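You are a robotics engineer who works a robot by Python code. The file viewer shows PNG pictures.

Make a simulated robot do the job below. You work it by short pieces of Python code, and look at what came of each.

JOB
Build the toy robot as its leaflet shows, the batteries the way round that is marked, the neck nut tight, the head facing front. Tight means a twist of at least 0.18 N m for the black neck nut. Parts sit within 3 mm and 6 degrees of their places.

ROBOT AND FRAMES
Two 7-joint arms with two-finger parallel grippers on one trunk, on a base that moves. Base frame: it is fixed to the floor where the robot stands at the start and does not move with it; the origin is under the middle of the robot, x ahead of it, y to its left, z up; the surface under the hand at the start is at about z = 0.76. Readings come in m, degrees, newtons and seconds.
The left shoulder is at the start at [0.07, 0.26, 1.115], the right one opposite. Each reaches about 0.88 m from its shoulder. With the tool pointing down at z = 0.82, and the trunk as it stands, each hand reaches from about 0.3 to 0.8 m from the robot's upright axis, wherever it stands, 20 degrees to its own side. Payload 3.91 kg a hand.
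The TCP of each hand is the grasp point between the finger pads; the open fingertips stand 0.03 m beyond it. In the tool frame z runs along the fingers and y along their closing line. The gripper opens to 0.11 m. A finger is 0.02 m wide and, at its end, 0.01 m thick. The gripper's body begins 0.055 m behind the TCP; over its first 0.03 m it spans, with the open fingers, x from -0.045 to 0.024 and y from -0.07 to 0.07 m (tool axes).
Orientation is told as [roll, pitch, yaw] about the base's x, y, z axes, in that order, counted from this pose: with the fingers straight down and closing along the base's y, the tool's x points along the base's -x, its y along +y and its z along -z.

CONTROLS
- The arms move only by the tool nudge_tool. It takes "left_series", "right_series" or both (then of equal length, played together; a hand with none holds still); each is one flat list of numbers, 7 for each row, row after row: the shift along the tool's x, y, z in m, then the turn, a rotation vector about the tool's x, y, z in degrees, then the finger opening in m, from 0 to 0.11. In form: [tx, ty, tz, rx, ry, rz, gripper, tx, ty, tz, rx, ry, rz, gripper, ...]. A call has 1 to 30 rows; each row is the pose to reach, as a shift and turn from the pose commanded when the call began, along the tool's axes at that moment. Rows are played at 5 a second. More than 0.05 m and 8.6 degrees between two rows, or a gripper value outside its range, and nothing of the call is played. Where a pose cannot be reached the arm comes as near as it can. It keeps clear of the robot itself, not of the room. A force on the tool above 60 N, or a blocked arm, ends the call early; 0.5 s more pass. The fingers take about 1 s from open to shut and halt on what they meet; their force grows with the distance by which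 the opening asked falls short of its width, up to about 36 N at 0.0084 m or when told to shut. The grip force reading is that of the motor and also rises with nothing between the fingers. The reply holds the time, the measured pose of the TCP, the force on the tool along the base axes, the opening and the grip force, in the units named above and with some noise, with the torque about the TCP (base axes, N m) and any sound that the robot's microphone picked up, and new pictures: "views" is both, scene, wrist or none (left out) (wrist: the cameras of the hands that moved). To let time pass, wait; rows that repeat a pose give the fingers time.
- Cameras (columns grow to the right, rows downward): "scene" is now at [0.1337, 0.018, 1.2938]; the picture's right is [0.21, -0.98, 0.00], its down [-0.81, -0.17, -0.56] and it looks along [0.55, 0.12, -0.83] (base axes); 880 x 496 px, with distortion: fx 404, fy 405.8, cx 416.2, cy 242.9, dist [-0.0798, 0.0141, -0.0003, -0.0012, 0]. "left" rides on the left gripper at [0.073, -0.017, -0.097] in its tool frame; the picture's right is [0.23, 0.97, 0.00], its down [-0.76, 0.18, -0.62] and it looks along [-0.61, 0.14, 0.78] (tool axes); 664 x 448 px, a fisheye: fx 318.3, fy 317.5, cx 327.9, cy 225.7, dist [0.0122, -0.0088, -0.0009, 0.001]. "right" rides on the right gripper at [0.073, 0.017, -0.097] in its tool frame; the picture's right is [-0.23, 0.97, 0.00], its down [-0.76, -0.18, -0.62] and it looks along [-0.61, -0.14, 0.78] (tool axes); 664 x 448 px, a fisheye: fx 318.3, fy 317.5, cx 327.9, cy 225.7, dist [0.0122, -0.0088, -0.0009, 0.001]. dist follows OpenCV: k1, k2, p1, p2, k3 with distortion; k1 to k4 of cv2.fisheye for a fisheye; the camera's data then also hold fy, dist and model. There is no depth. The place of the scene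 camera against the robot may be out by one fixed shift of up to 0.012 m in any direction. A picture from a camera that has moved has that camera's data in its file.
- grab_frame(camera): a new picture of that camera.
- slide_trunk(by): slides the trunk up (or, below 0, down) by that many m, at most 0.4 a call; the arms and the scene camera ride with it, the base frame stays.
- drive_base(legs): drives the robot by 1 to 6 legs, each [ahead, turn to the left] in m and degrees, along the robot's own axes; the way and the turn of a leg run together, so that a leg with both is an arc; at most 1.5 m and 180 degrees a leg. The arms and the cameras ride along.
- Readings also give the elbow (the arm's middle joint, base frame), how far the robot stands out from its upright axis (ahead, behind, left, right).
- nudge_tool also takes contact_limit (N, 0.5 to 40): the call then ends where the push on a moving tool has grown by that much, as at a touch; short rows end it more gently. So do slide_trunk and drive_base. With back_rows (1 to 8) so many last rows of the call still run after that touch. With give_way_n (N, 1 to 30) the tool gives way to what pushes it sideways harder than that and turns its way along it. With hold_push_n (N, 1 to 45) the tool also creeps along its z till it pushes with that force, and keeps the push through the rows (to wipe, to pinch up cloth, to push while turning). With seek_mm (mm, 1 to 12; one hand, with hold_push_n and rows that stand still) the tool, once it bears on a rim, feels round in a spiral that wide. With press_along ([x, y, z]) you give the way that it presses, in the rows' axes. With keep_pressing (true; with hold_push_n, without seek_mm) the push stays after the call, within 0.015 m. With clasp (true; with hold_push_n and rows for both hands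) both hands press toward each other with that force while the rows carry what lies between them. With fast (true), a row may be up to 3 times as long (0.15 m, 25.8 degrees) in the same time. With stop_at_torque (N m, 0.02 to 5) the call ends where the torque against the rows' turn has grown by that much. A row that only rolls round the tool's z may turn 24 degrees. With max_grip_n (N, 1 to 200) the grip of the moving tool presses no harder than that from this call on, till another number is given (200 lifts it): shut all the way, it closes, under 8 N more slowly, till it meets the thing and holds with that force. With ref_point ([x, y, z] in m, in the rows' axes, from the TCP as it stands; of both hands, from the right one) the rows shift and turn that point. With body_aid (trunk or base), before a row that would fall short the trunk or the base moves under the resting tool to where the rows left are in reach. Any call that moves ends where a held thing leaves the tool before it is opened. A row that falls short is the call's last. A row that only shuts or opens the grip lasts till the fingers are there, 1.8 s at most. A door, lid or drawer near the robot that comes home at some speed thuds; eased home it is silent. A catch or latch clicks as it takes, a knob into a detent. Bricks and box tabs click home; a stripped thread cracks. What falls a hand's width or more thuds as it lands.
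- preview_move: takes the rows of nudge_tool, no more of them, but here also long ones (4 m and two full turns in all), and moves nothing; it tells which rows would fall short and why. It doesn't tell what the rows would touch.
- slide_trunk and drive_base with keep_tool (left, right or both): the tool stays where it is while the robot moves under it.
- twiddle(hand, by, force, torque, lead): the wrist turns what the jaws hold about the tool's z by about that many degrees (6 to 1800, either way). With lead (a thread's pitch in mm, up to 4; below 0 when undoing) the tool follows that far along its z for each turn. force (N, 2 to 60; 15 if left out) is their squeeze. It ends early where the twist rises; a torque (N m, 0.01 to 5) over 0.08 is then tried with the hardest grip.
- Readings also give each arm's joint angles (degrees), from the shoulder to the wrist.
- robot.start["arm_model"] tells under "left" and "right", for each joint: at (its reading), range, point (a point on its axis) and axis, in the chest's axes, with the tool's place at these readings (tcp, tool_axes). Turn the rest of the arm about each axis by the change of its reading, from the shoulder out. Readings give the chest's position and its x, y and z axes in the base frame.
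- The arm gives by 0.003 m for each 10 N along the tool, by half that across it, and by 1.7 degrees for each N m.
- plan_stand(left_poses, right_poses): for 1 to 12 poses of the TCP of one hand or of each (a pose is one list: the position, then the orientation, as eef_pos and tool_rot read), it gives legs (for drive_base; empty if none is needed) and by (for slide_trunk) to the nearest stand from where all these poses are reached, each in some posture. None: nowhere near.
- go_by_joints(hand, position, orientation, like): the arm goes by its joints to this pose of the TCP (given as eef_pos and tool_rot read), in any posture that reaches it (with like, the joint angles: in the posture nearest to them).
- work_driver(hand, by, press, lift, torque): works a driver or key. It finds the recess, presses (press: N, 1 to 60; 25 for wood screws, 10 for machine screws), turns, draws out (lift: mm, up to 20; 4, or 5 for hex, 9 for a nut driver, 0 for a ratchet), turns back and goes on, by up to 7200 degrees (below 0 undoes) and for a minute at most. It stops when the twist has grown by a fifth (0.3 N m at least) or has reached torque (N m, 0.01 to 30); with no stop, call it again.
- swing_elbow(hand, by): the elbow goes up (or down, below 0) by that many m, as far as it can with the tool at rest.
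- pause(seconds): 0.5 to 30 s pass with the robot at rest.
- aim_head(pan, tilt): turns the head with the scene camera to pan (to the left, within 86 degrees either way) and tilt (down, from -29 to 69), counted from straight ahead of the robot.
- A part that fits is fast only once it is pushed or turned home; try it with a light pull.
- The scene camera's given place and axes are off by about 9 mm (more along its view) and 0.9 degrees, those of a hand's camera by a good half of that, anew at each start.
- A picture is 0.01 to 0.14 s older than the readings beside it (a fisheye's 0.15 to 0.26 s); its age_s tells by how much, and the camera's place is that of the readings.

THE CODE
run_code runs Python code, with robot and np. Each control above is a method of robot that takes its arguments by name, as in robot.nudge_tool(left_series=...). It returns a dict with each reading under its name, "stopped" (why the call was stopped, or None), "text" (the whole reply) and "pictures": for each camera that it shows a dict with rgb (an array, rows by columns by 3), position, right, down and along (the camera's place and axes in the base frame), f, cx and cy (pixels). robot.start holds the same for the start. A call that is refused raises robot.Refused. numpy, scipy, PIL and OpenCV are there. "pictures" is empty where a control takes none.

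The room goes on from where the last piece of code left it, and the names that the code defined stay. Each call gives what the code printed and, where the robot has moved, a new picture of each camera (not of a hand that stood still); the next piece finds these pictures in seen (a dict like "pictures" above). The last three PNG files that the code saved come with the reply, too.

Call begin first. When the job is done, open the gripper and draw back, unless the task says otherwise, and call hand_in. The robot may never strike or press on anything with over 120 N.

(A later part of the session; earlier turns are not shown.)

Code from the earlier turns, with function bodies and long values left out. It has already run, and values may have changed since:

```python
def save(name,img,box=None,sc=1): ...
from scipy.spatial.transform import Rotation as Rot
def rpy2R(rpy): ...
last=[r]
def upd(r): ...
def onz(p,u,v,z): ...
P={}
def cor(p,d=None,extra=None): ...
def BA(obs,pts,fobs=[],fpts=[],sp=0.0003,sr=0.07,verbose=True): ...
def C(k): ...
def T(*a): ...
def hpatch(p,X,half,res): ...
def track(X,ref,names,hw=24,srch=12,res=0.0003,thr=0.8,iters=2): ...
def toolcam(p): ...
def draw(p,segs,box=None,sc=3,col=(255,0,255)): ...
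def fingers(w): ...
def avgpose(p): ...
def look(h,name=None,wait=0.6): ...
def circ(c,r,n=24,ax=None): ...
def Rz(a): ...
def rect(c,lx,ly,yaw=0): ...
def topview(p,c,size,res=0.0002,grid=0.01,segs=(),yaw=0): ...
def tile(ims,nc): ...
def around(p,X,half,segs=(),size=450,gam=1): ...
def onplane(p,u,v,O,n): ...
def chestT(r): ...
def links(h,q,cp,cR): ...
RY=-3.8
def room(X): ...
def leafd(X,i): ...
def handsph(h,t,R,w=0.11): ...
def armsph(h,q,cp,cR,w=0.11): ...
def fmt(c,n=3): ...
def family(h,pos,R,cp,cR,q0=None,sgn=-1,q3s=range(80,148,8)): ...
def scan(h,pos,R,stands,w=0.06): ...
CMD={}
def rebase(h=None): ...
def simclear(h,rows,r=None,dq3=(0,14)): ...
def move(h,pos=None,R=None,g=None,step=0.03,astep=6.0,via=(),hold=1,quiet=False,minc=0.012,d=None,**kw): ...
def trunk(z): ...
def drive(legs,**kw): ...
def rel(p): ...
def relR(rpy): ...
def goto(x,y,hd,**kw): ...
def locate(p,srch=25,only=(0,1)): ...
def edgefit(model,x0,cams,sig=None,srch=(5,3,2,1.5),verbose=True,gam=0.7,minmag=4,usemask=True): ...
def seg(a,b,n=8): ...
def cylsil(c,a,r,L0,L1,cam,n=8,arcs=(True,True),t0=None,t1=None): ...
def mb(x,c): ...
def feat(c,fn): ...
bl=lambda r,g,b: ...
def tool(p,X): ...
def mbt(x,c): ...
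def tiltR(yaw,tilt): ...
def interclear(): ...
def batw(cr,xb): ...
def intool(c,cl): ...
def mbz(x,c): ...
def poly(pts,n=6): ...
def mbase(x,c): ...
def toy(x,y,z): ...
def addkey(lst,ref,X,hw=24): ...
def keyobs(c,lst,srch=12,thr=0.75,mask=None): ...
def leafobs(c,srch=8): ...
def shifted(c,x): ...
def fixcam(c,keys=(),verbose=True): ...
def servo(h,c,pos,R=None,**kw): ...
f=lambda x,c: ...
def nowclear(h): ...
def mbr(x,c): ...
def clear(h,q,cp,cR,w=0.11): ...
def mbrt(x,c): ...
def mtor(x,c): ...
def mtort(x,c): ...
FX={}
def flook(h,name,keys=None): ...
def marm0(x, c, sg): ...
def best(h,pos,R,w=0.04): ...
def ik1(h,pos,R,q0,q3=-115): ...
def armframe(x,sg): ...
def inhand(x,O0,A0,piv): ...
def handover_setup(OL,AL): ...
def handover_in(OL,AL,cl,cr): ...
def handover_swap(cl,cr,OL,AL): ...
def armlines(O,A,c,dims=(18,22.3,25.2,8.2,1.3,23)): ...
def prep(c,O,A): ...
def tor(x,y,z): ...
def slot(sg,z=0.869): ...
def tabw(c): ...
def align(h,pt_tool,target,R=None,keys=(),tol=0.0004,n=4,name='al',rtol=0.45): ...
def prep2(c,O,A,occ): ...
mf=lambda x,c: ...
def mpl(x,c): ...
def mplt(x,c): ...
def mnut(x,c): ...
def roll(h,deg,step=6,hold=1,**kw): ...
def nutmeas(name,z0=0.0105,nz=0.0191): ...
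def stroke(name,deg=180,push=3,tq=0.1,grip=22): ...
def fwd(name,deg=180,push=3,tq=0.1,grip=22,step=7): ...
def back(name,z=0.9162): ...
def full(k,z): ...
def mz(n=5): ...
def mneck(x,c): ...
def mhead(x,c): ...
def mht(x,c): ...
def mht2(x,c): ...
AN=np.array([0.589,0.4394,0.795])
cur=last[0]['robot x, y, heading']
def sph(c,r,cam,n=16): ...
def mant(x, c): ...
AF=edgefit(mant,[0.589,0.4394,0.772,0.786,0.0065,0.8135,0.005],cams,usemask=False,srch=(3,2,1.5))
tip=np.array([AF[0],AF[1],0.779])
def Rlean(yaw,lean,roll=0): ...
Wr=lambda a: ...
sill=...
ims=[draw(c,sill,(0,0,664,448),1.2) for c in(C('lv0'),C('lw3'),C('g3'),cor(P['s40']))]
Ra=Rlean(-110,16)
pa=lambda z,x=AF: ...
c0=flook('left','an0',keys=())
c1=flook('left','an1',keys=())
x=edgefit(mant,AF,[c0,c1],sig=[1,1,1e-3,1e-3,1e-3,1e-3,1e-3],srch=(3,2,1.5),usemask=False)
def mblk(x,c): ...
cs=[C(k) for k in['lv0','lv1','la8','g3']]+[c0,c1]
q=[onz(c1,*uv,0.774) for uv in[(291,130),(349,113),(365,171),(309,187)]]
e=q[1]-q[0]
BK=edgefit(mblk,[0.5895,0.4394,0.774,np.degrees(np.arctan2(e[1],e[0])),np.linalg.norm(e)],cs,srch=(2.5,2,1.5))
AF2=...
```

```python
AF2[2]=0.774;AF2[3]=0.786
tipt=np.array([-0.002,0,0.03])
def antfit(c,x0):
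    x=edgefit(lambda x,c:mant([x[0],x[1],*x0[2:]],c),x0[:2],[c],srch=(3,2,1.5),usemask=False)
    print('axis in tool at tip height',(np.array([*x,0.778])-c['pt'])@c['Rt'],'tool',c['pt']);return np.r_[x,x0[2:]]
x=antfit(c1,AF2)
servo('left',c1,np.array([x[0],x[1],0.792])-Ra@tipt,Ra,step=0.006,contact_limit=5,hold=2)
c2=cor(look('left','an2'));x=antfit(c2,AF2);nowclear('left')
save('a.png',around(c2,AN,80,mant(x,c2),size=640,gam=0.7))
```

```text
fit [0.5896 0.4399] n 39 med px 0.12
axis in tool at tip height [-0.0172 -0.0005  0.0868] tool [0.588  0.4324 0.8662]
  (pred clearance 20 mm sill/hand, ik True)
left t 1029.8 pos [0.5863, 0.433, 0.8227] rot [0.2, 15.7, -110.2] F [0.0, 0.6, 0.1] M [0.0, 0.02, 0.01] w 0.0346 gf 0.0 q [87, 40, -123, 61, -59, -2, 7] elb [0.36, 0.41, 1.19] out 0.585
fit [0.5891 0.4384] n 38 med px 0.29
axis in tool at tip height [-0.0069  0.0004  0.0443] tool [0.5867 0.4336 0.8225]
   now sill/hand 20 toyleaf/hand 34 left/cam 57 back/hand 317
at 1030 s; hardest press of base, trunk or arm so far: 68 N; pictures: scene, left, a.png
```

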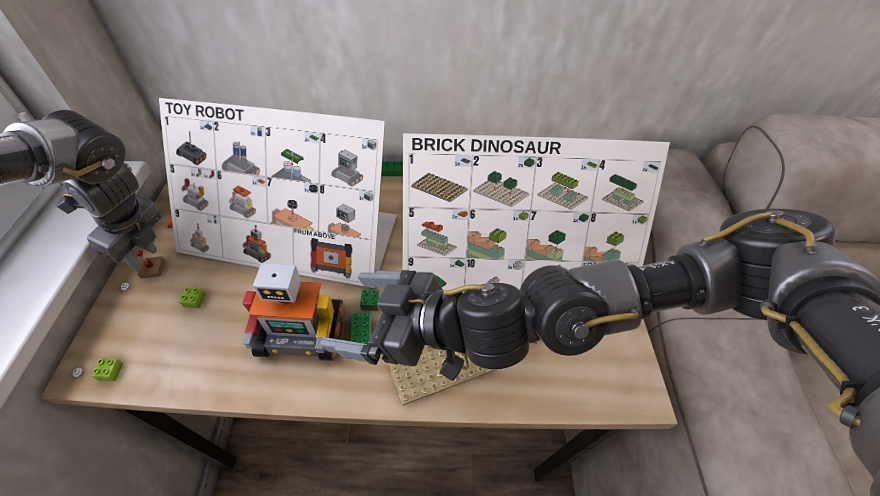

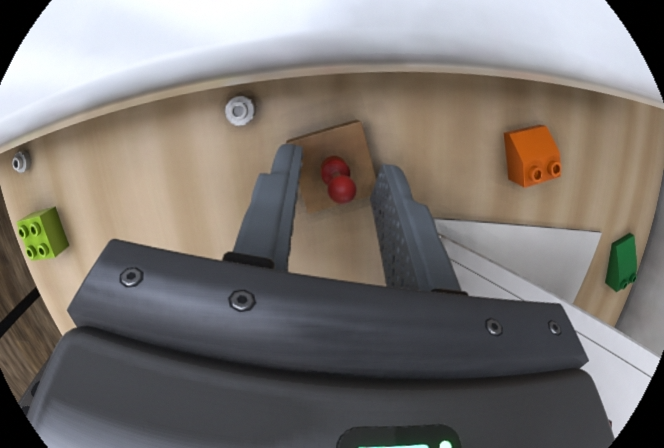

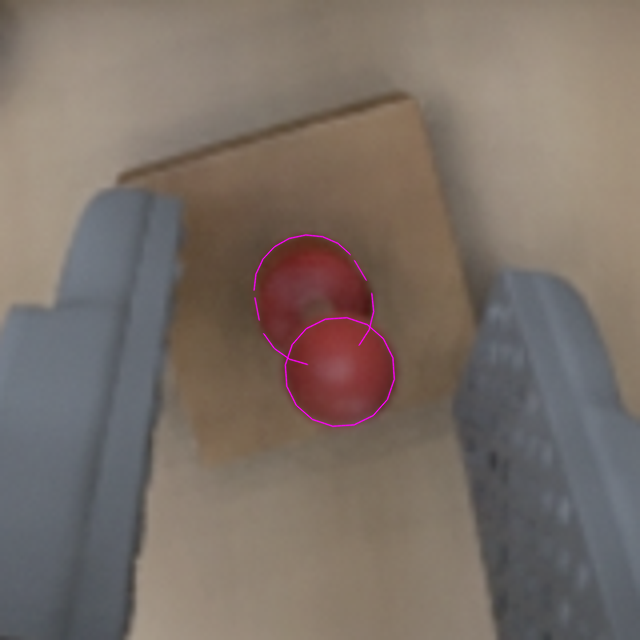

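```python
servo('left',c2,np.array([x[0],x[1],0.780])-Ra@tipt,Ra,step=0.003,contact_limit=4,hold=1,quiet=True)
r=move('left',d=[0,0,-0.006],step=0.0005,contact_limit=3,hold=1)
c3=cor(look('left','an3'));x=antfit(c3,AF2);print(last[0]['left_mean force'],tool(c3,tipt))
save('a.png',around(c3,AN,80,mant(x,c3),size=640,gam=0.7))
```

```text
(pred clearance 12 mm sill/cam, ik True)
left t 1034.3 pos [0.5869, 0.4329, 0.805] rot [0.0, 16.2, -109.7] F [0.0, -0.1, 1.1] M [-0.02, 0.04, -0.03] w 0.0346 gf 0.0 q [85, 39, -123, 59, -58, -2, 8] elb [0.37, 0.4, 1.19] out 0.582
STOPPED stopped in row 10 (left hand): the force on the tool changed by as much as was asked; the commanded pose now lies on the row's line, as far along as the tool got
  >> stopped in row 10 (left hand): the force on the tool changed by as much as was asked; the commanded pose now lies on the row's line, as far along as the tool got
fit [0.589  0.4391] n 38 med px 0.25
axis in tool at tip height [-0.0011 -0.0007  0.0277] tool [0.5874 0.4326 0.8049]
[0.21, -0.14, 0.52] [0.5896 0.4387 0.7756]
at 1035 s; hardest press of base, trunk or arm so far: 68 N; pictures: scene, left, a.png
```

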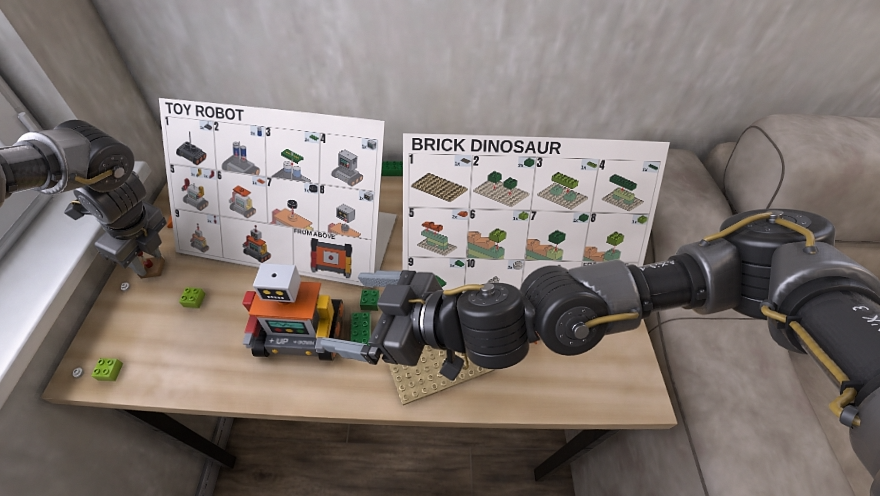

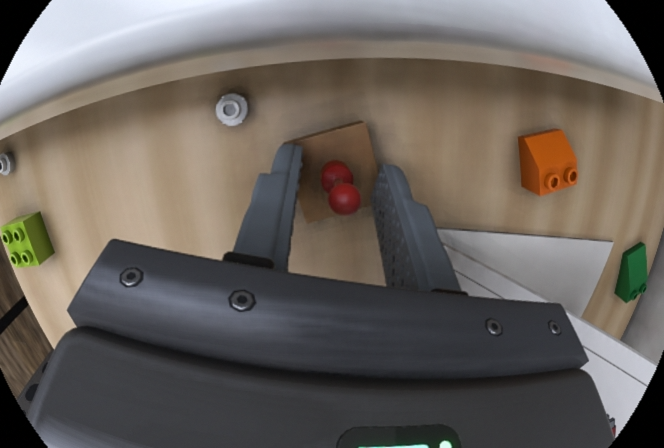

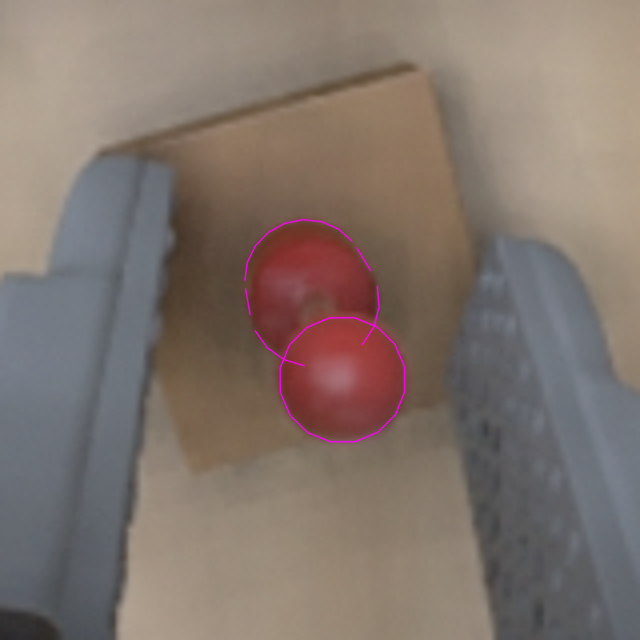

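```python
move('left',d=np.array([0,0,0.0018])+Ra@[0,-0.0006,0],hold=2,quiet=True)
move('left',g=0.0,max_grip_n=25,hold=4)
c4=cor(look('left','an4'));x=antfit(c4,AF2);print(last[0]['left_mean force'],tool(c4,tipt))
AG=x.copy()
move('left',d=[0,0,0.018],step=0.002,contact_limit=6)
c5=cor(look('left','an5'));print(last[0]['left_mean force'])
save('a.png',tile([around(c4,AN,80,mant(x,c4),size=640,gam=0.7),around(c5,AN,80,mblk(BK,c5),size=640,gam=0.7)],2))
```

```text
(pred clearance 17 mm sill/cam, ik True)
left t 1038.2 pos [0.5868, 0.4338, 0.8069] rot [0.0, 16.1, -109.7] F [-0.4, -0.5, 0.5] M [-0.01, -0.03, 0.03] w 0.0129 gf 20.8 q [85, 39, -123, 59, -58, -2, 8] elb [0.36, 0.4, 1.18] out 0.583
fit [0.5891 0.4396] n 33 med px 0.37
axis in tool at tip height [-0.0024  0.      0.0299] tool [0.587  0.434  0.8074]
[0.24, 0.55, 0.53] [0.5892 0.44   0.778 ]
  (pred clearance 19 mm sill/cam, ik True)
left t 1041.0 pos [0.5863, 0.4333, 0.8248] rot [0.0, 16.0, -109.7] F [-0.7, 0.2, 0.3] M [0.03, 0.02, -0.01] w 0.0129 gf 20.7 q [87, 40, -123, 62, -60, -2, 8] elb [0.36, 0.41, 1.2] out 0.583
[-0.27, -0.13, -0.19]
at 1042 s; hardest press of base, trunk or arm so far: 68 N; pictures: scene, left, a.png
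```

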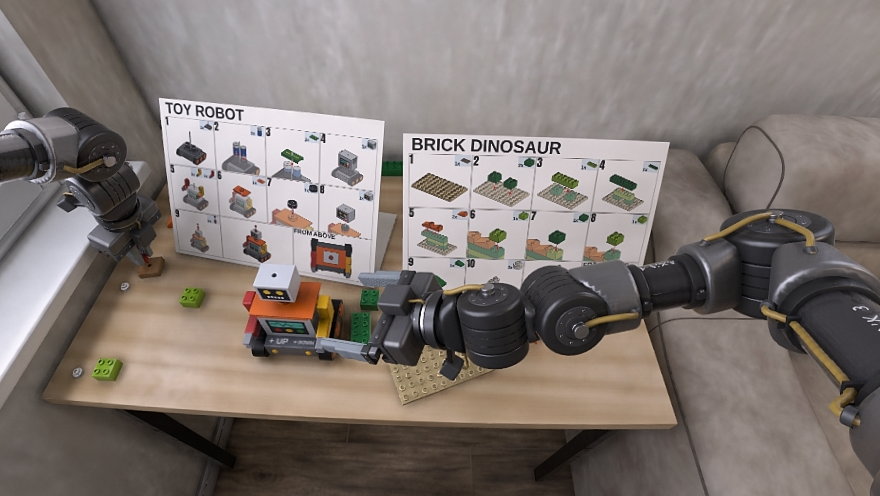

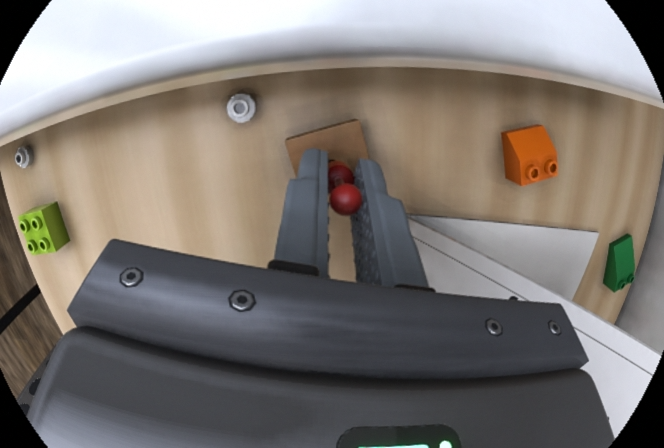

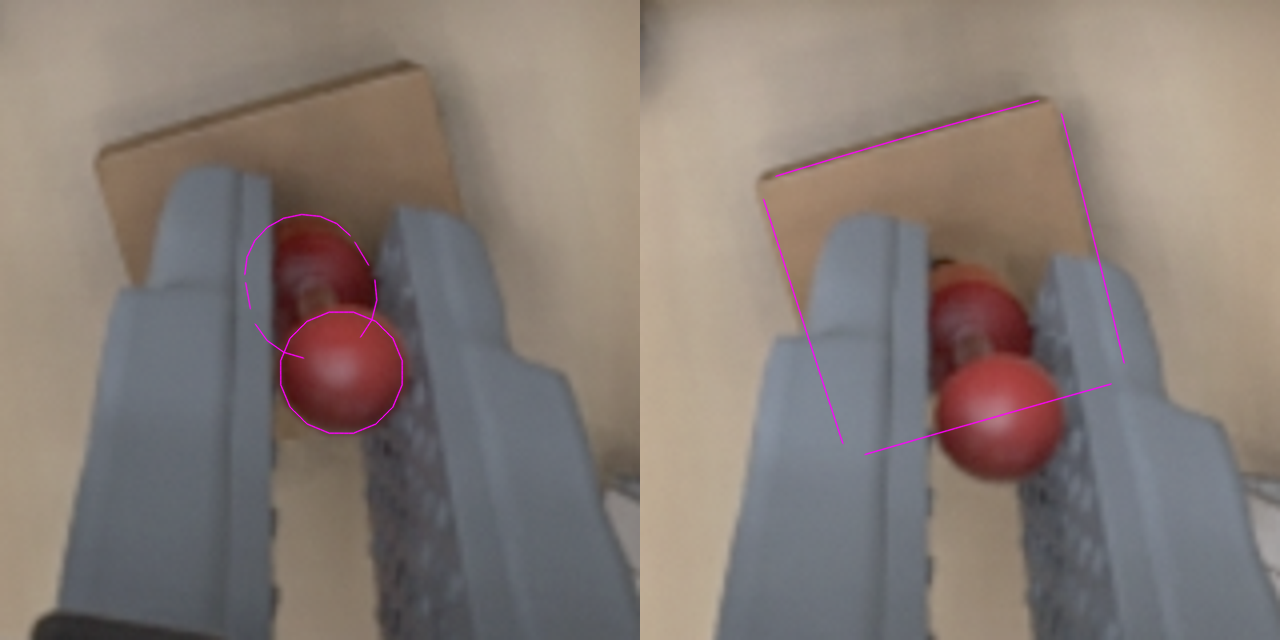

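```python
col_t=(np.array([AG[0],AG[1],0.774])-c4['pt'])@c4['Rt'];up_t=np.array([0,0,1.])@c4['Rt'];print(col_t,up_t)
move('left',d=[-0.002,-0.006,0.05],step=0.012,contact_limit=8,quiet=True)
move('left',[0.555,0.385,0.97],step=0.025,quiet=True)
p=np.array([0.447,0.116,0.965])-Ra@col_t
move('left',p+[0,0,0.015],Ra,via=[([0.49,0.25,1.02],Ra)])
interclear()
move('left',p,Ra,step=0.008,quiet=True)
cl1=flook('left','an6',keys=());cr1=flook('right','an6r',keys=())
interclear()
save('a.png',np.rot90(around(cr1,np.array([0.447,0.116,0.96]),60,size=720,gam=0.7),2).copy())
```

```text
[-0.0035  0.      0.0338] [ 0.2772 -0.0004 -0.9608]
left t 1048.6 pos [0.4452, 0.1096, 1.0122] rot [0.0, 16.3, -110.1] F [0.4, 0.0, -0.5] M [0.0, -0.01, -0.06] w 0.0129 gf 20.5 q [118, 13, -122, 118, -72, 10, 79] elb [0.39, 0.24, 1.39] out 0.395
hands apart 120 mm hand hand
fix left 39 0 [ 0.22  0.28 -0.4   0.04 -0.05 -0.01] res 0.06 toy marks off mm [[-0.4, -0.3], [0.5, -0.4]]
fix right 27 0 [ 0.83  0.05 -0.13  0.01 -0.03  0.  ] res 0.07 toy marks off mm []
hands apart 112 mm hand hand
at 1051 s; hardest press of base, trunk or arm so far: 68 N; pictures: scene, left, a.png
```

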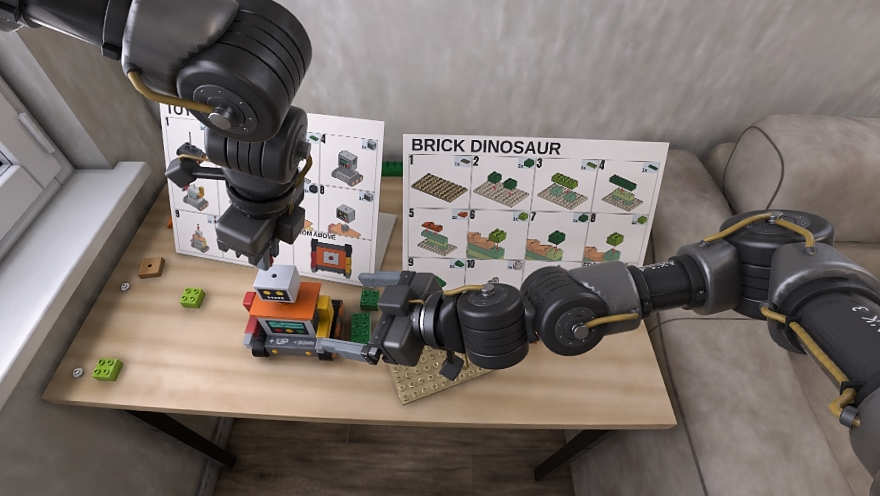

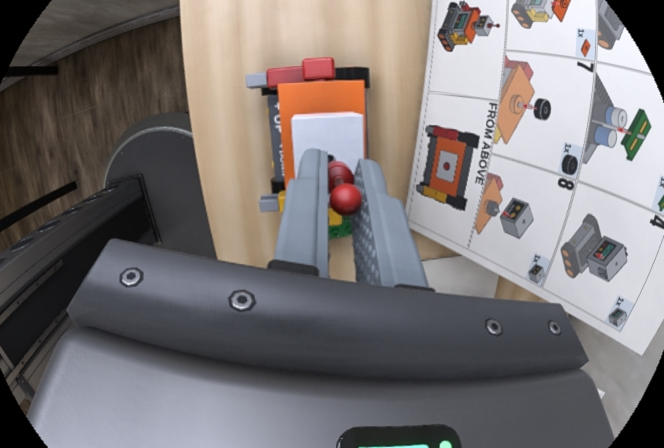

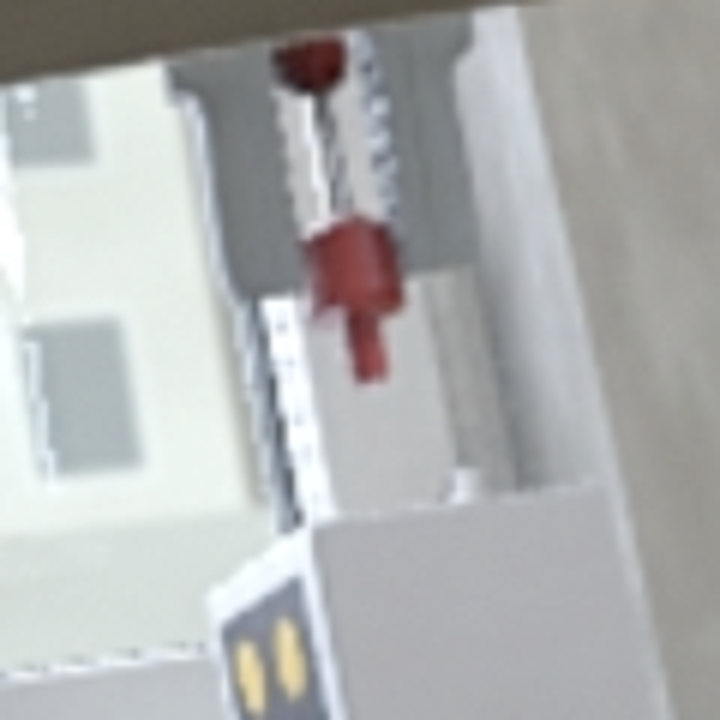

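```python
def pivot(h,R1,pt_t,n=8,**kw):
    p0,Rc=CMD[h];X=p0+Rc@pt_t;rv=Rot.from_matrix(R1@Rc.T).as_rotvec()
    via=[]
    for i in range(1,n+1):
        R=Rot.from_rotvec(rv*i/n).as_matrix()@Rc;via.append((X-R@pt_t,R))
    return move(h,via[-1][0],via[-1][1],via=via[:-1],**kw)
Rb=Rlean(-30,16)
pivot('left',Rb,col_t,n=14,hold=2)
interclear();nowclear('left')
cl2=flook('left','an7',keys=());cr2=flook('right','an7r',keys=())
def mpin(x,c):
    o=np.array(x[:3]);a=Rot.from_rotvec([x[3],x[4],0],degrees=True).apply(up_t)
    if c['cam']=='left': return [sph(o+a*x[7],0.0055,c)]
    L=cylsil(o,a,x[5],-x[6],0,c,n=4,arcs=(True,False),t0=-x[6]+0.0015,t1=-0.002)
    if c.get('full'): L+=cylsil(o,a,0.007,0,0.012,c,n=4,arcs=(False,False),t0=0.0005,t1=0.011)+[sph(o+a*x[7],0.0055,c)[0:17]]
    return L
t1=intool(cr1,cl1);t1['full']=True;t2=intool(cr2,cl2);t0=intool(cl1,cl1)
PF=edgefit(mpin,[*col_t,0,0,0.0028,0.010,0.0386],[t0,t1,t2],sig=[1,1,0.0005,100,100,1,1,0.0005],srch=(3,2,1.5))
save('a.png',tile([around(t0,col_t,50,mpin(PF,t0),size=560,gam=0.7)]+[np.rot90(around(t,col_t,40,mpin(PF,t),size=560,gam=0.7),2) for t in(t1,t2)],3))
```

```text
left t 1054.1 pos [0.4523, 0.1123, 0.9996] rot [0.0, 15.9, -30.1] F [0.4, -0.2, -0.2] M [0.0, 0.0, 0.02] w 0.0129 gf 20.9 q [112, 17, -121, 103, -73, 28, 141] elb [0.4, 0.27, 1.35] out 0.42
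hands apart 110 mm hand hand
   now toyleaf/hand 165 dinoleaf/hand 180 left/elbow 231 sill/hand 359
fix left 7 0 [-0.4   0.71  0.6   0.02  0.    0.02] res 0.04 toy marks off mm [[-0.5, -0.5], [-0.2, -0.4], [0.8, -0.7]]
fix right 27 0 [ 0.8   0.01 -0.11  0.01 -0.03  0.01] res 0.06 toy marks off mm []
fit [-0.0031  0.0001  0.0337 -0.5636  0.2344  0.0023  0.0099  0.0387] n 63 med px 0.25
at 1055 s; hardest press of base, trunk or arm so far: 68 N; pictures: scene, left, a.png
```

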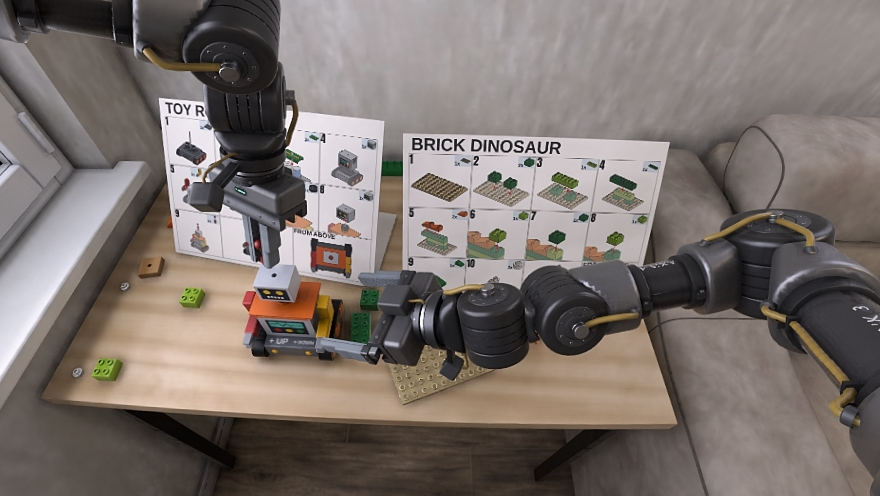

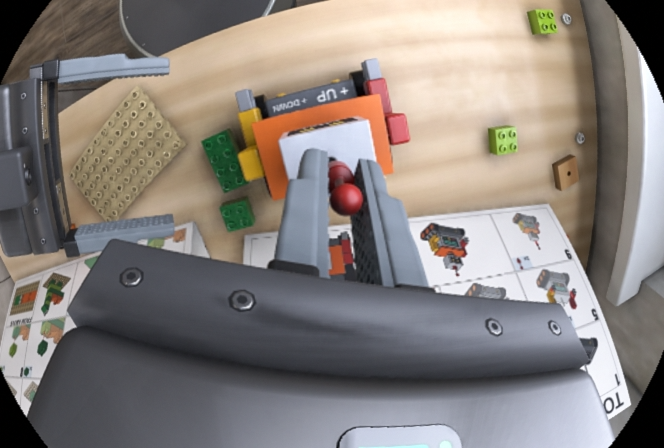

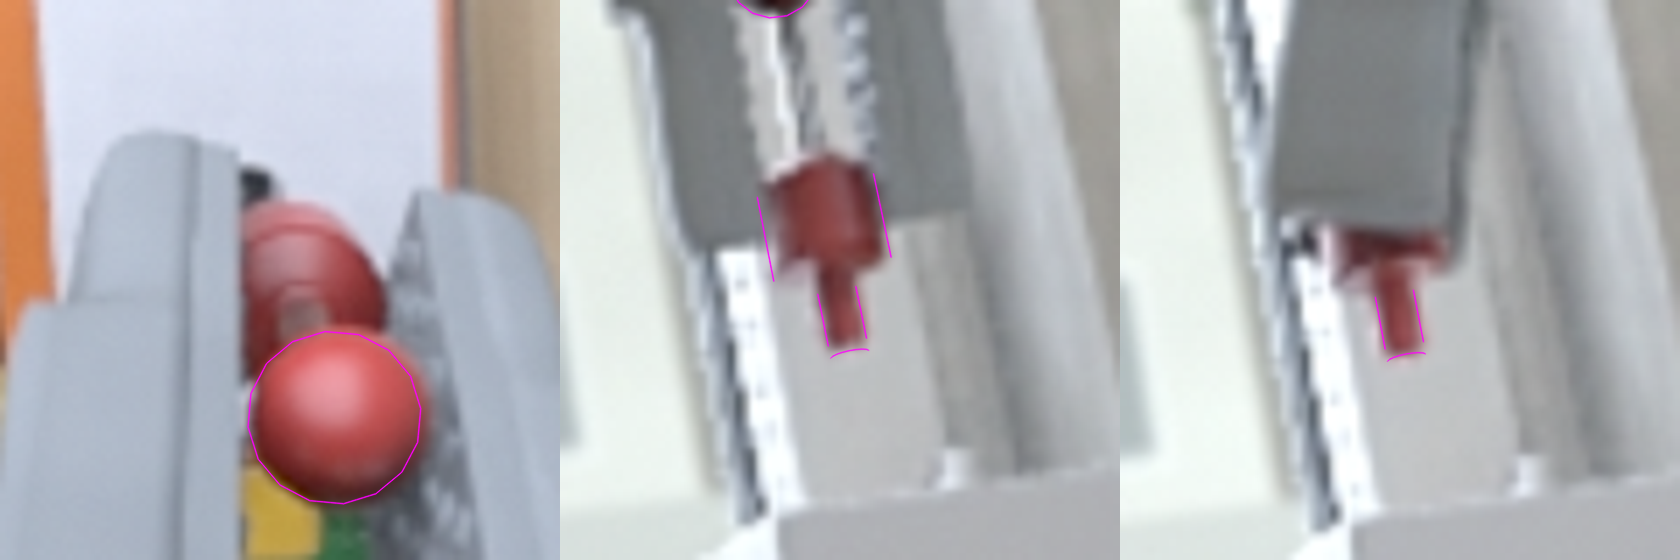

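```python
pivot('left',Ra,col_t,n=14,hold=2,quiet=True)
hh=edgefit(lambda x,c:[circ([x[0],x[1],0.9335],x[2],16)],[0.447,0.1156,0.0035],[FX['hd14']],srch=(2.5,1.5))
cl=flook('left','an8',keys=())
pl=edgefit(lambda x,c:poly(rect([x[0],x[1],0.8735],0.0974,0.0628,x[2]),8),[0.447,0.116,84.3],[FX['hd14'],cl,cl2],srch=(2.5,1.5))
a_t=Rot.from_rotvec([PF[3],PF[4],0],degrees=True).apply(up_t);pin_t=PF[:3]-0.0099*a_t;print(pin_t)
HOLE=np.array([hh[0],hh[1],0.9335])
save('a.png',tile([around(c,HOLE,60,[circ(HOLE,0.0035)]+poly(rect(HOLE,0.040,0.052,-5.5)),size=600) for c in (FX['hd14'],cl)],2))
```

```text
fit [0.4472 0.1159 0.0035] n 19 med px 0.06
fix left 39 0 [ 0.11  0.21 -0.73  0.03 -0.08 -0.03] res 0.05 toy marks off mm [[-0.4, -0.3], [0.4, -0.6]]
fit [ 0.4473  0.1163 84.5619] n 77 med px 0.20
[-0.0058  0.0002  0.0432]
at 1059 s; hardest press of base, trunk or arm so far: 68 N; pictures: scene, left, a.png
```

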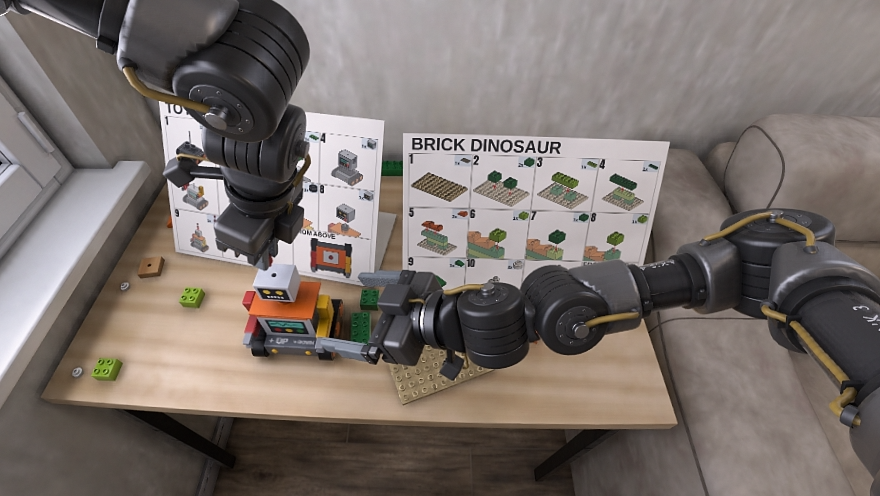

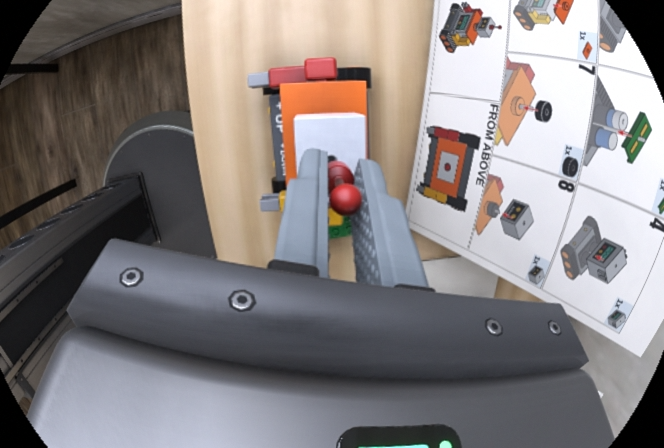

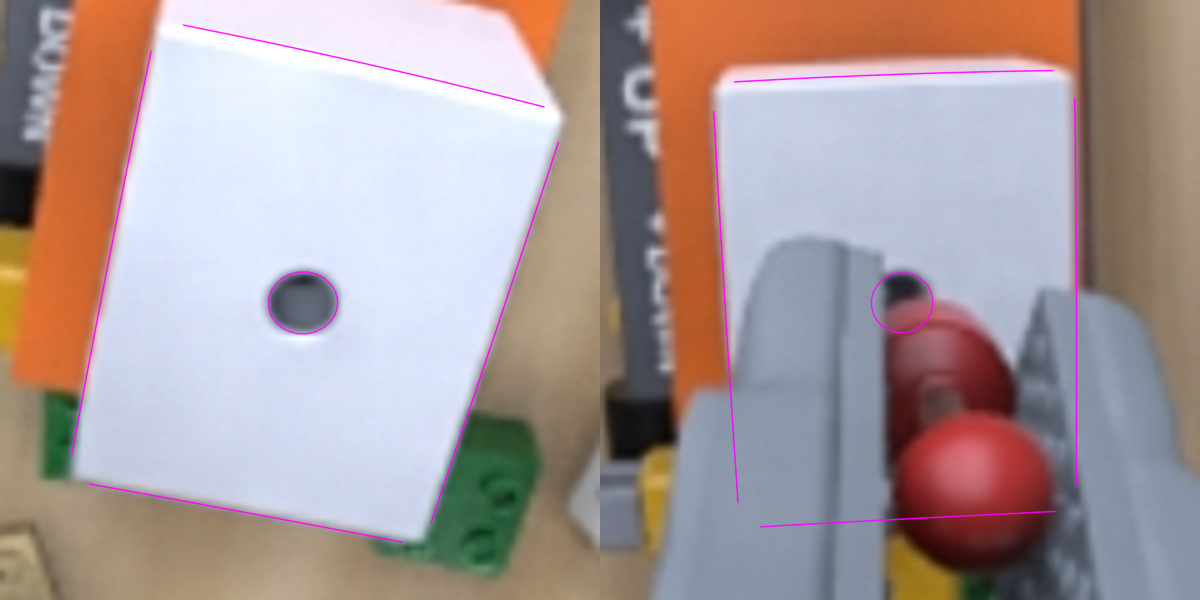

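```python
HOLE=np.array([0.4471,0.1160,0.9335])
servo('left',cl,HOLE+[0,0,0.006]-Ra@pin_t,Ra,step=0.005,hold=2,quiet=True)
cl=align('left',pin_t,HOLE+[0,0,0.0035],Ra,n=4,tol=0.0005,name='an9')
cr=flook('right','an9r',keys=())
i0=np.rot90(around(cr,HOLE,45,[seg(HOLE,HOLE+[0,0,0.02],4)],size=600,gam=0.7),2)
r=move('left',d=[0,0,-0.016],step=0.0006,contact_limit=3.5,hold=1)
cl=flook('left','an10',keys=());print(tool(cl,pin_t),tool(cl,PF[:3]),last[0]['left_mean force'])
cr=flook('right','an10r',keys=())
save('a.png',tile([i0,np.rot90(around(cr,HOLE,45,size=600,gam=0.7),2)],2))
```

```text
err mm [ 0.07 -0.87 -2.06] deg [-0.13  0.04  0.13]
err mm [-0.11  0.12  0.21] deg [-0.12  0.04  0.14]
fix right 27 0 [ 0.84  0.07 -0.13  0.   -0.03  0.01] res 0.07 toy marks off mm []
left t 1068.9 pos [0.4442, 0.1098, 0.9679] rot [0.0, 15.8, -110.1] F [-0.4, -0.9, 0.9] M [0.03, 0.01, -0.02] w 0.0129 gf 21.0 q [115, 11, -128, 117, -66, 6, 80] elb [0.4, 0.23, 1.37] out 0.383
STOPPED stopped in row 26 (left hand): the force on the tool changed by as much as was asked; the commanded pose now lies on the row's line, as far along as the tool got
  >> heard: snap
  >> stopped in row 26 (left hand): the force on the tool changed by as much as was asked; the commanded pose now lies on the row's line, as far along as the tool got
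fix left 30 0 [ 0.04 -0.37 -0.56 -0.01 -0.02 -0.02] res 0.06 toy marks off mm []
[0.4473 0.1162 0.9242] [0.4473 0.1163 0.9341] [-0.07, 0.16, 0.49]
fix right 27 0 [ 0.88  0.06 -0.14  0.   -0.03  0.01] res 0.07 toy marks off mm []
at 1070 s; hardest press of base, trunk or arm so far: 68 N; pictures: scene, left, a.png
```

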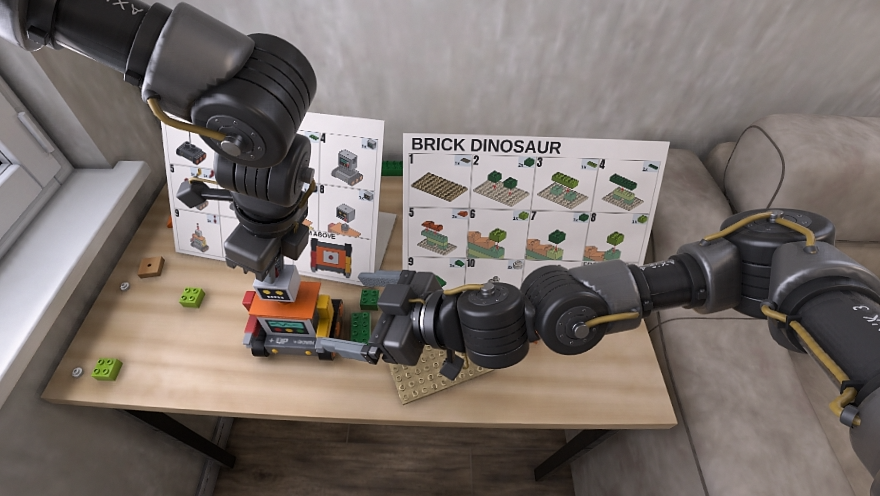

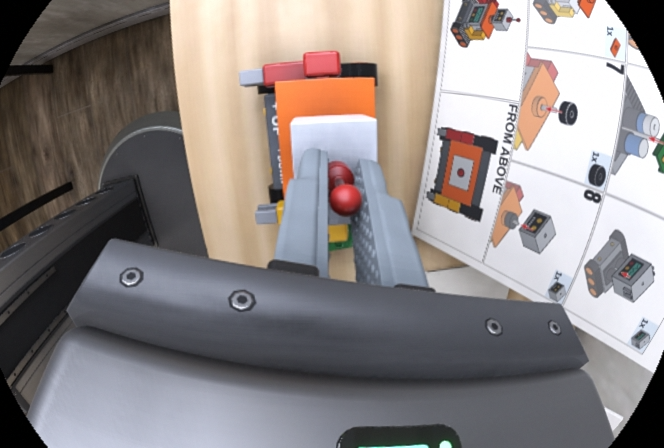

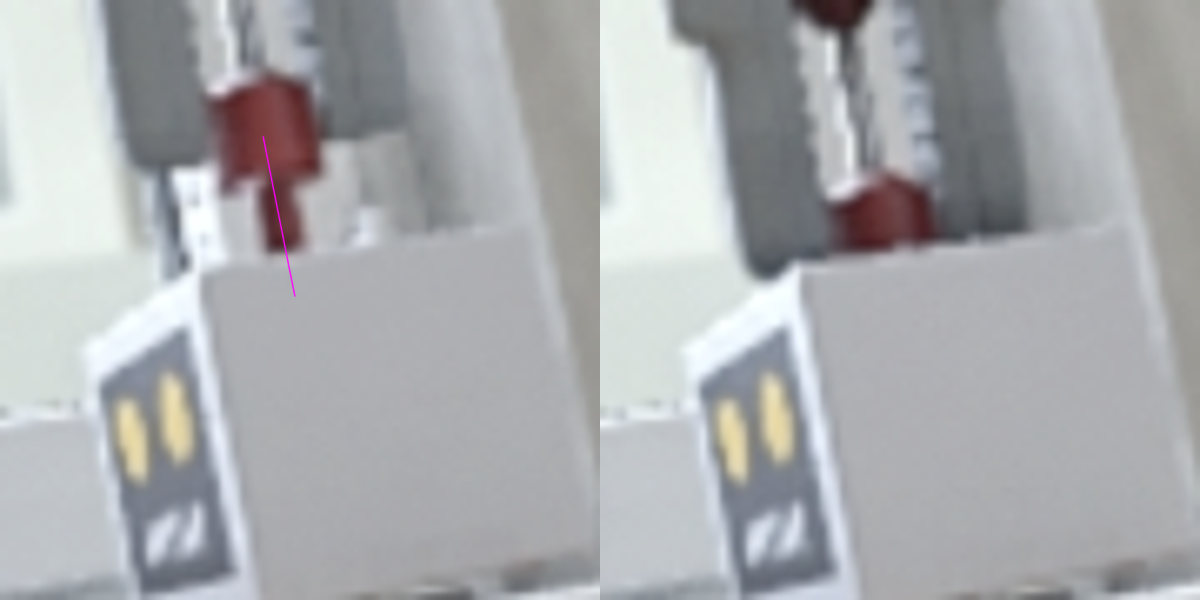

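```python
def rd(tag):
    r=upd(robot.pause(seconds=0.6));print(tag,r['left_eef_pos'],r['left_mean force'],[l for l in r['text'].split('\n') if 'heard' in l]);return r['left_mean force'][2]
for i in range(5):
    r=move('left',d=[0,0,-0.0006],quiet=True,hold=1)
    if 'heard' in r['text']: print(r['text'][-100:])
    if rd('press')>5: break
z0=last[0]['left_eef_pos'][2]
for i in range(12):
    F=last[0]['left_mean force'][2]
    r=move('left',d=[0,0,0.001 if F>3 else 0.0004],quiet=True,hold=1)
    if 'heard' in r['text']: print(r['text'][-100:])
    if rd('pull')<-1.0 or last[0]['left_eef_pos'][2]>z0+0.0012: break
for i in range(8):
    r=move('left',d=[0,0,-0.0005],quiet=True,hold=1)
    if 'heard' in r['text']: print(r['text'][-100:])
    if rd('back')>1.0: break
cl=flook('left','an11',keys=());print(tool(cl,PF[:3]))
```

```text
press [0.4441, 0.1097, 0.9678] [1.69, 0.36, 3.1] []
press [0.4442, 0.1097, 0.9678] [-0.12, 0.67, 5.19] []
pull [0.4442, 0.1098, 0.9679] [-0.46, 0.21, 0.19] []
pull [0.4442, 0.1097, 0.9679] [-0.74, 0.11, 0.16] []
pull [0.444, 0.1098, 0.9679] [0.93, -0.42, -2.65] []
back [0.4442, 0.1098, 0.9679] [0.0, -0.04, 0.49] []
back [0.4442, 0.1098, 0.9679] [0.28, -0.09, 0.32] []
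back [0.4442, 0.1096, 0.9678] [0.39, 2.6, 3.93] []
fix left 30 0 [ 0.65  0.15 -0.58 -0.02 -0.03  0.01] res 0.05 toy marks off mm []
[0.4472 0.1161 0.9342]
at 1079 s; hardest press of base, trunk or arm so far: 68 N; pictures: scene
```

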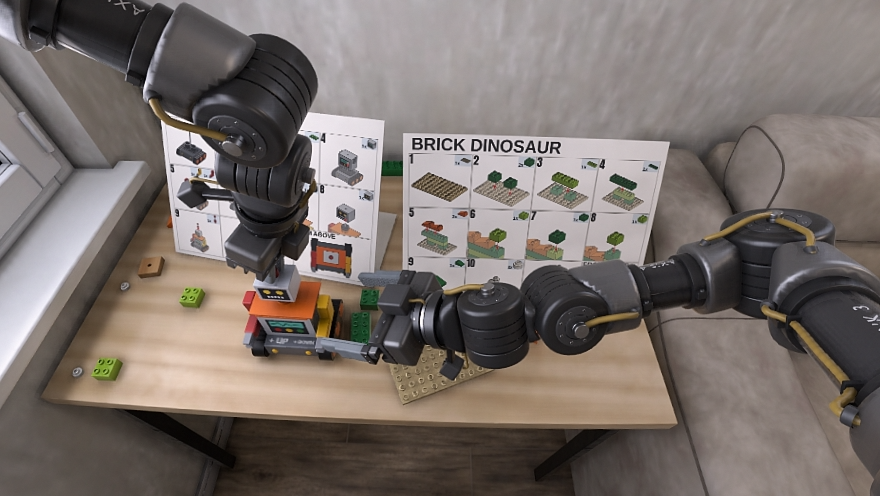

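```python
move('left',d=[0,0,0.0008],quiet=True,hold=1);rd('unload')
move('left',g=0.024,hold=2,quiet=True)
move('left',g=0.045,hold=2,quiet=True)
move('left',d=[0,0,0.065],step=0.01)
move('left',[0.447,0.116,1.04],[0,0,-95],g=0.09)
cl=flook('left','f0',keys=());cr=flook('right','f0r',keys=())
s=look('scene','f0s')
save('a.png',tile([around(cl,np.array([0.447,0.116,0.92]),100,size=600),np.rot90(around(cr,np.array([0.447,0.116,0.89]),130,size=600,gam=0.7),2),around(cor(s),np.array([0.447,0.116,0.87]),70,size=600)],3))
```

```text
unload [0.4442, 0.1097, 0.9679] [-0.23, 0.14, 0.35] []
left t 1084.7 pos [0.4434, 0.111, 1.033] rot [0.2, 15.7, -110.0] F [1.4, -0.6, 0.1] M [0.03, 0.04, 0.02] w 0.0444 gf 0.1 q [123, 13, -124, 119, -69, 14, 79] elb [0.38, 0.24, 1.41] out 0.395
left t 1086.1 pos [0.4475, 0.1155, 1.039] rot [0.0, 0.1, -95.4] F [0.6, -0.7, -0.2] M [0.0, 0.01, 0.01] w 0.0899 gf 0.0 q [122, 26, -121, 118, -62, 18, 85] elb [0.36, 0.32, 1.4] out 0.474
fix left 44 0 [-0.29  0.81 -0.51 -0.02  0.    0.07] res 0.05 toy marks off mm [[-0.2, -0.5], [0.9, -0.9]]
fix right 26 0 [ 0.86 -0.01 -0.05 -0.   -0.03  0.  ] res 0.08 toy marks off mm []
at 1088 s; hardest press of base, trunk or arm so far: 68 N; pictures: scene, left, a.png
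```

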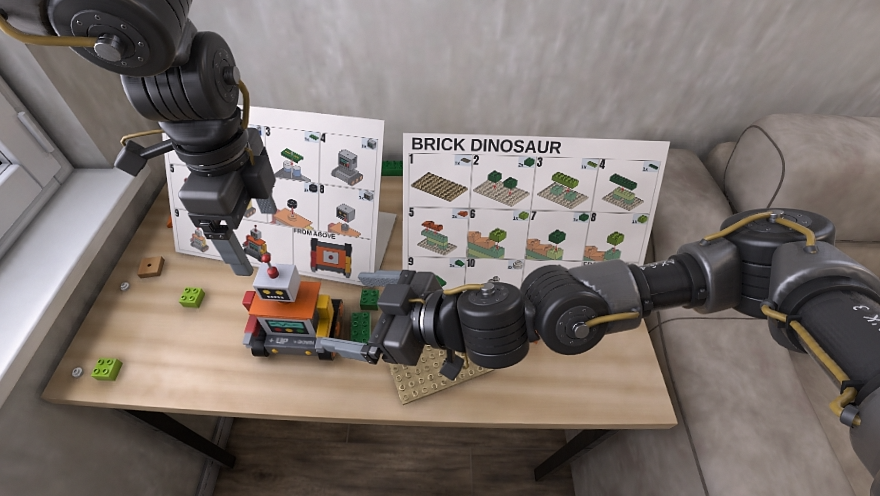

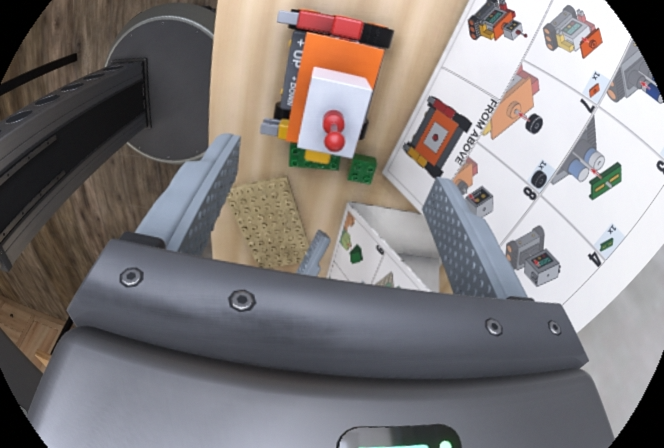

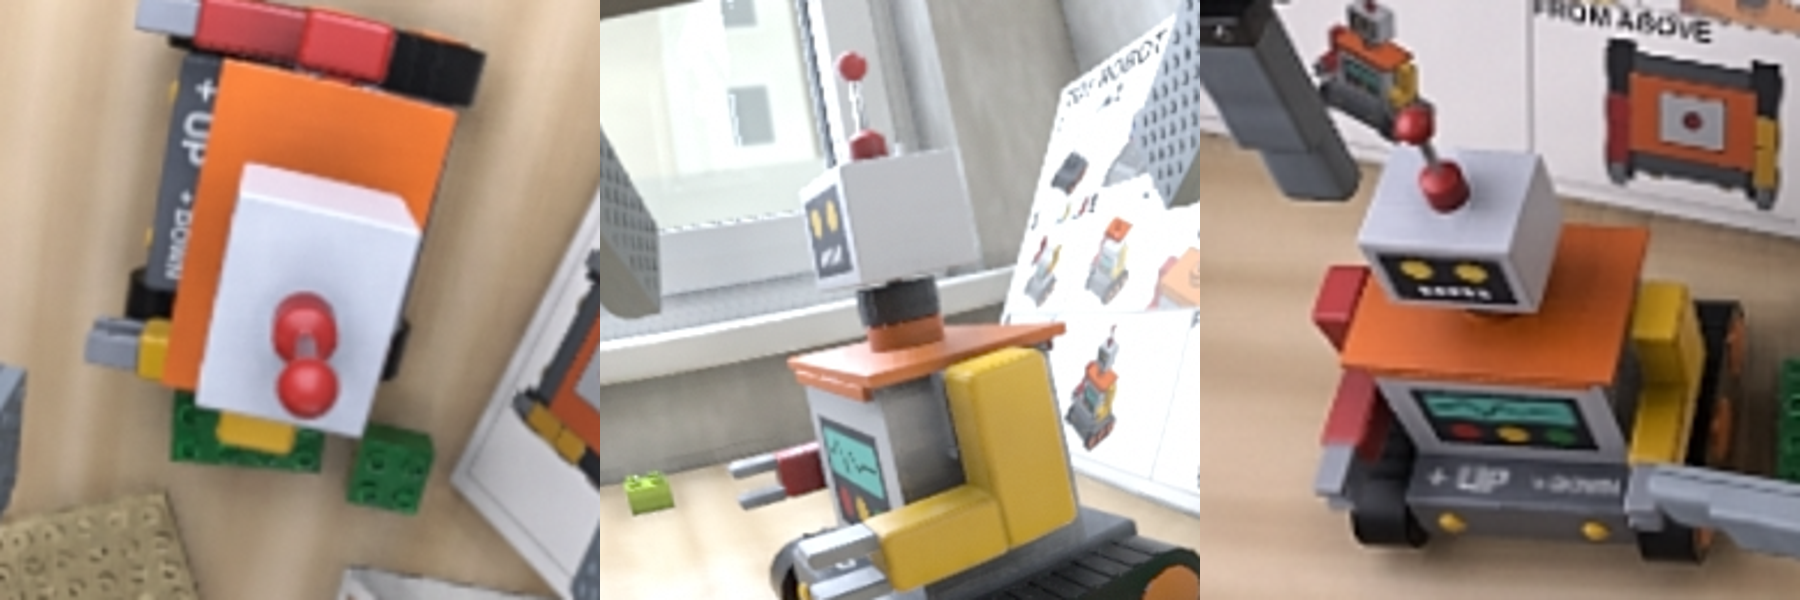

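```python
h=edgefit(lambda x,c:poly(rect([x[0],x[1],0.9335],x[3],x[4],x[2]),8),[0.447,0.116,-5.5,0.040,0.051],[cl],srch=(2.5,1.5))
pl=edgefit(lambda x,c:poly(rect([x[0],x[1],0.8735],0.0974,0.0628,x[2]),8),[0.447,0.116,84.4],[cl],srch=(2.5,1.5))
b=edgefit(lambda x,c:[sph(x,0.0055,c)],[0.447,0.116,0.9725],[cl,cr],srch=(3,2,1.5))
print('head yaw - toy yaw',h[2]-(pl[2]-90),'ball',b)
# draw back: right hand straight back and up, then upright
move('right',d=-0.04*CMD['right'][1][:,2]+np.array([0,0,0.03]),quiet=True)
move('right',[0.39,-0.12,1.02],[0,-25,-293],step=0.025,quiet=True)
move('right',rel([0.40,-0.24,-0.08]),relR([0,0,-180]),g=0.11,via=[([0.39,-0.2,1.1],[0,0,-240])])
move('left',[0.35,0.22,1.13],[0,0,-90],g=0.11)
interclear();nowclear('left');nowclear('right')
s=look('scene','f1s')
save('a.png',around(cor(s),np.array([0.447,0.116,0.87]),80,size=800))
```

```text
fit [ 0.4469  0.1151 -5.3484  0.04    0.0503] n 37 med px 0.08
fit [ 0.4473  0.1165 84.8479] n 30 med px 0.16
fit [0.4471 0.1159 0.9729] n 34 med px 0.40
head yaw - toy yaw -0.19631514068179978 ball [0.4471 0.1159 0.9729]
right t 1095.7 pos [0.3677, -0.3177, 1.1446] rot [-0.1, -0.2, 178.7] F [0.4, -1.1, -0.4] M [0.0, 0.0, 0.0] w 0.11 gf 0.0 q [142, 34, -122, 130, -62, 32, 2] elb [0.24, -0.52, 1.48] out 0.474
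left t 1097.4 pos [0.3505, 0.2203, 1.128] rot [0.0, 0.2, -90.3] F [0.0, -0.2, -0.1] M [-0.03, 0.0, 0.0] w 0.1096 gf 0.1 q [142, 46, -120, 138, -71, 30, 89] elb [0.25, 0.44, 1.44] out 0.59
hands apart 409 mm hand hand
   now left/elbow 72 toyleaf/hand 305 sill/hand 335 dinoleaf/hand 363
   now dinoleaf/hand 257 toyleaf/hand 377 back/cam 448 sill/hand 770
at 1098 s; hardest press of base, trunk or arm so far: 68 N; pictures: scene, right, left, a.png
```

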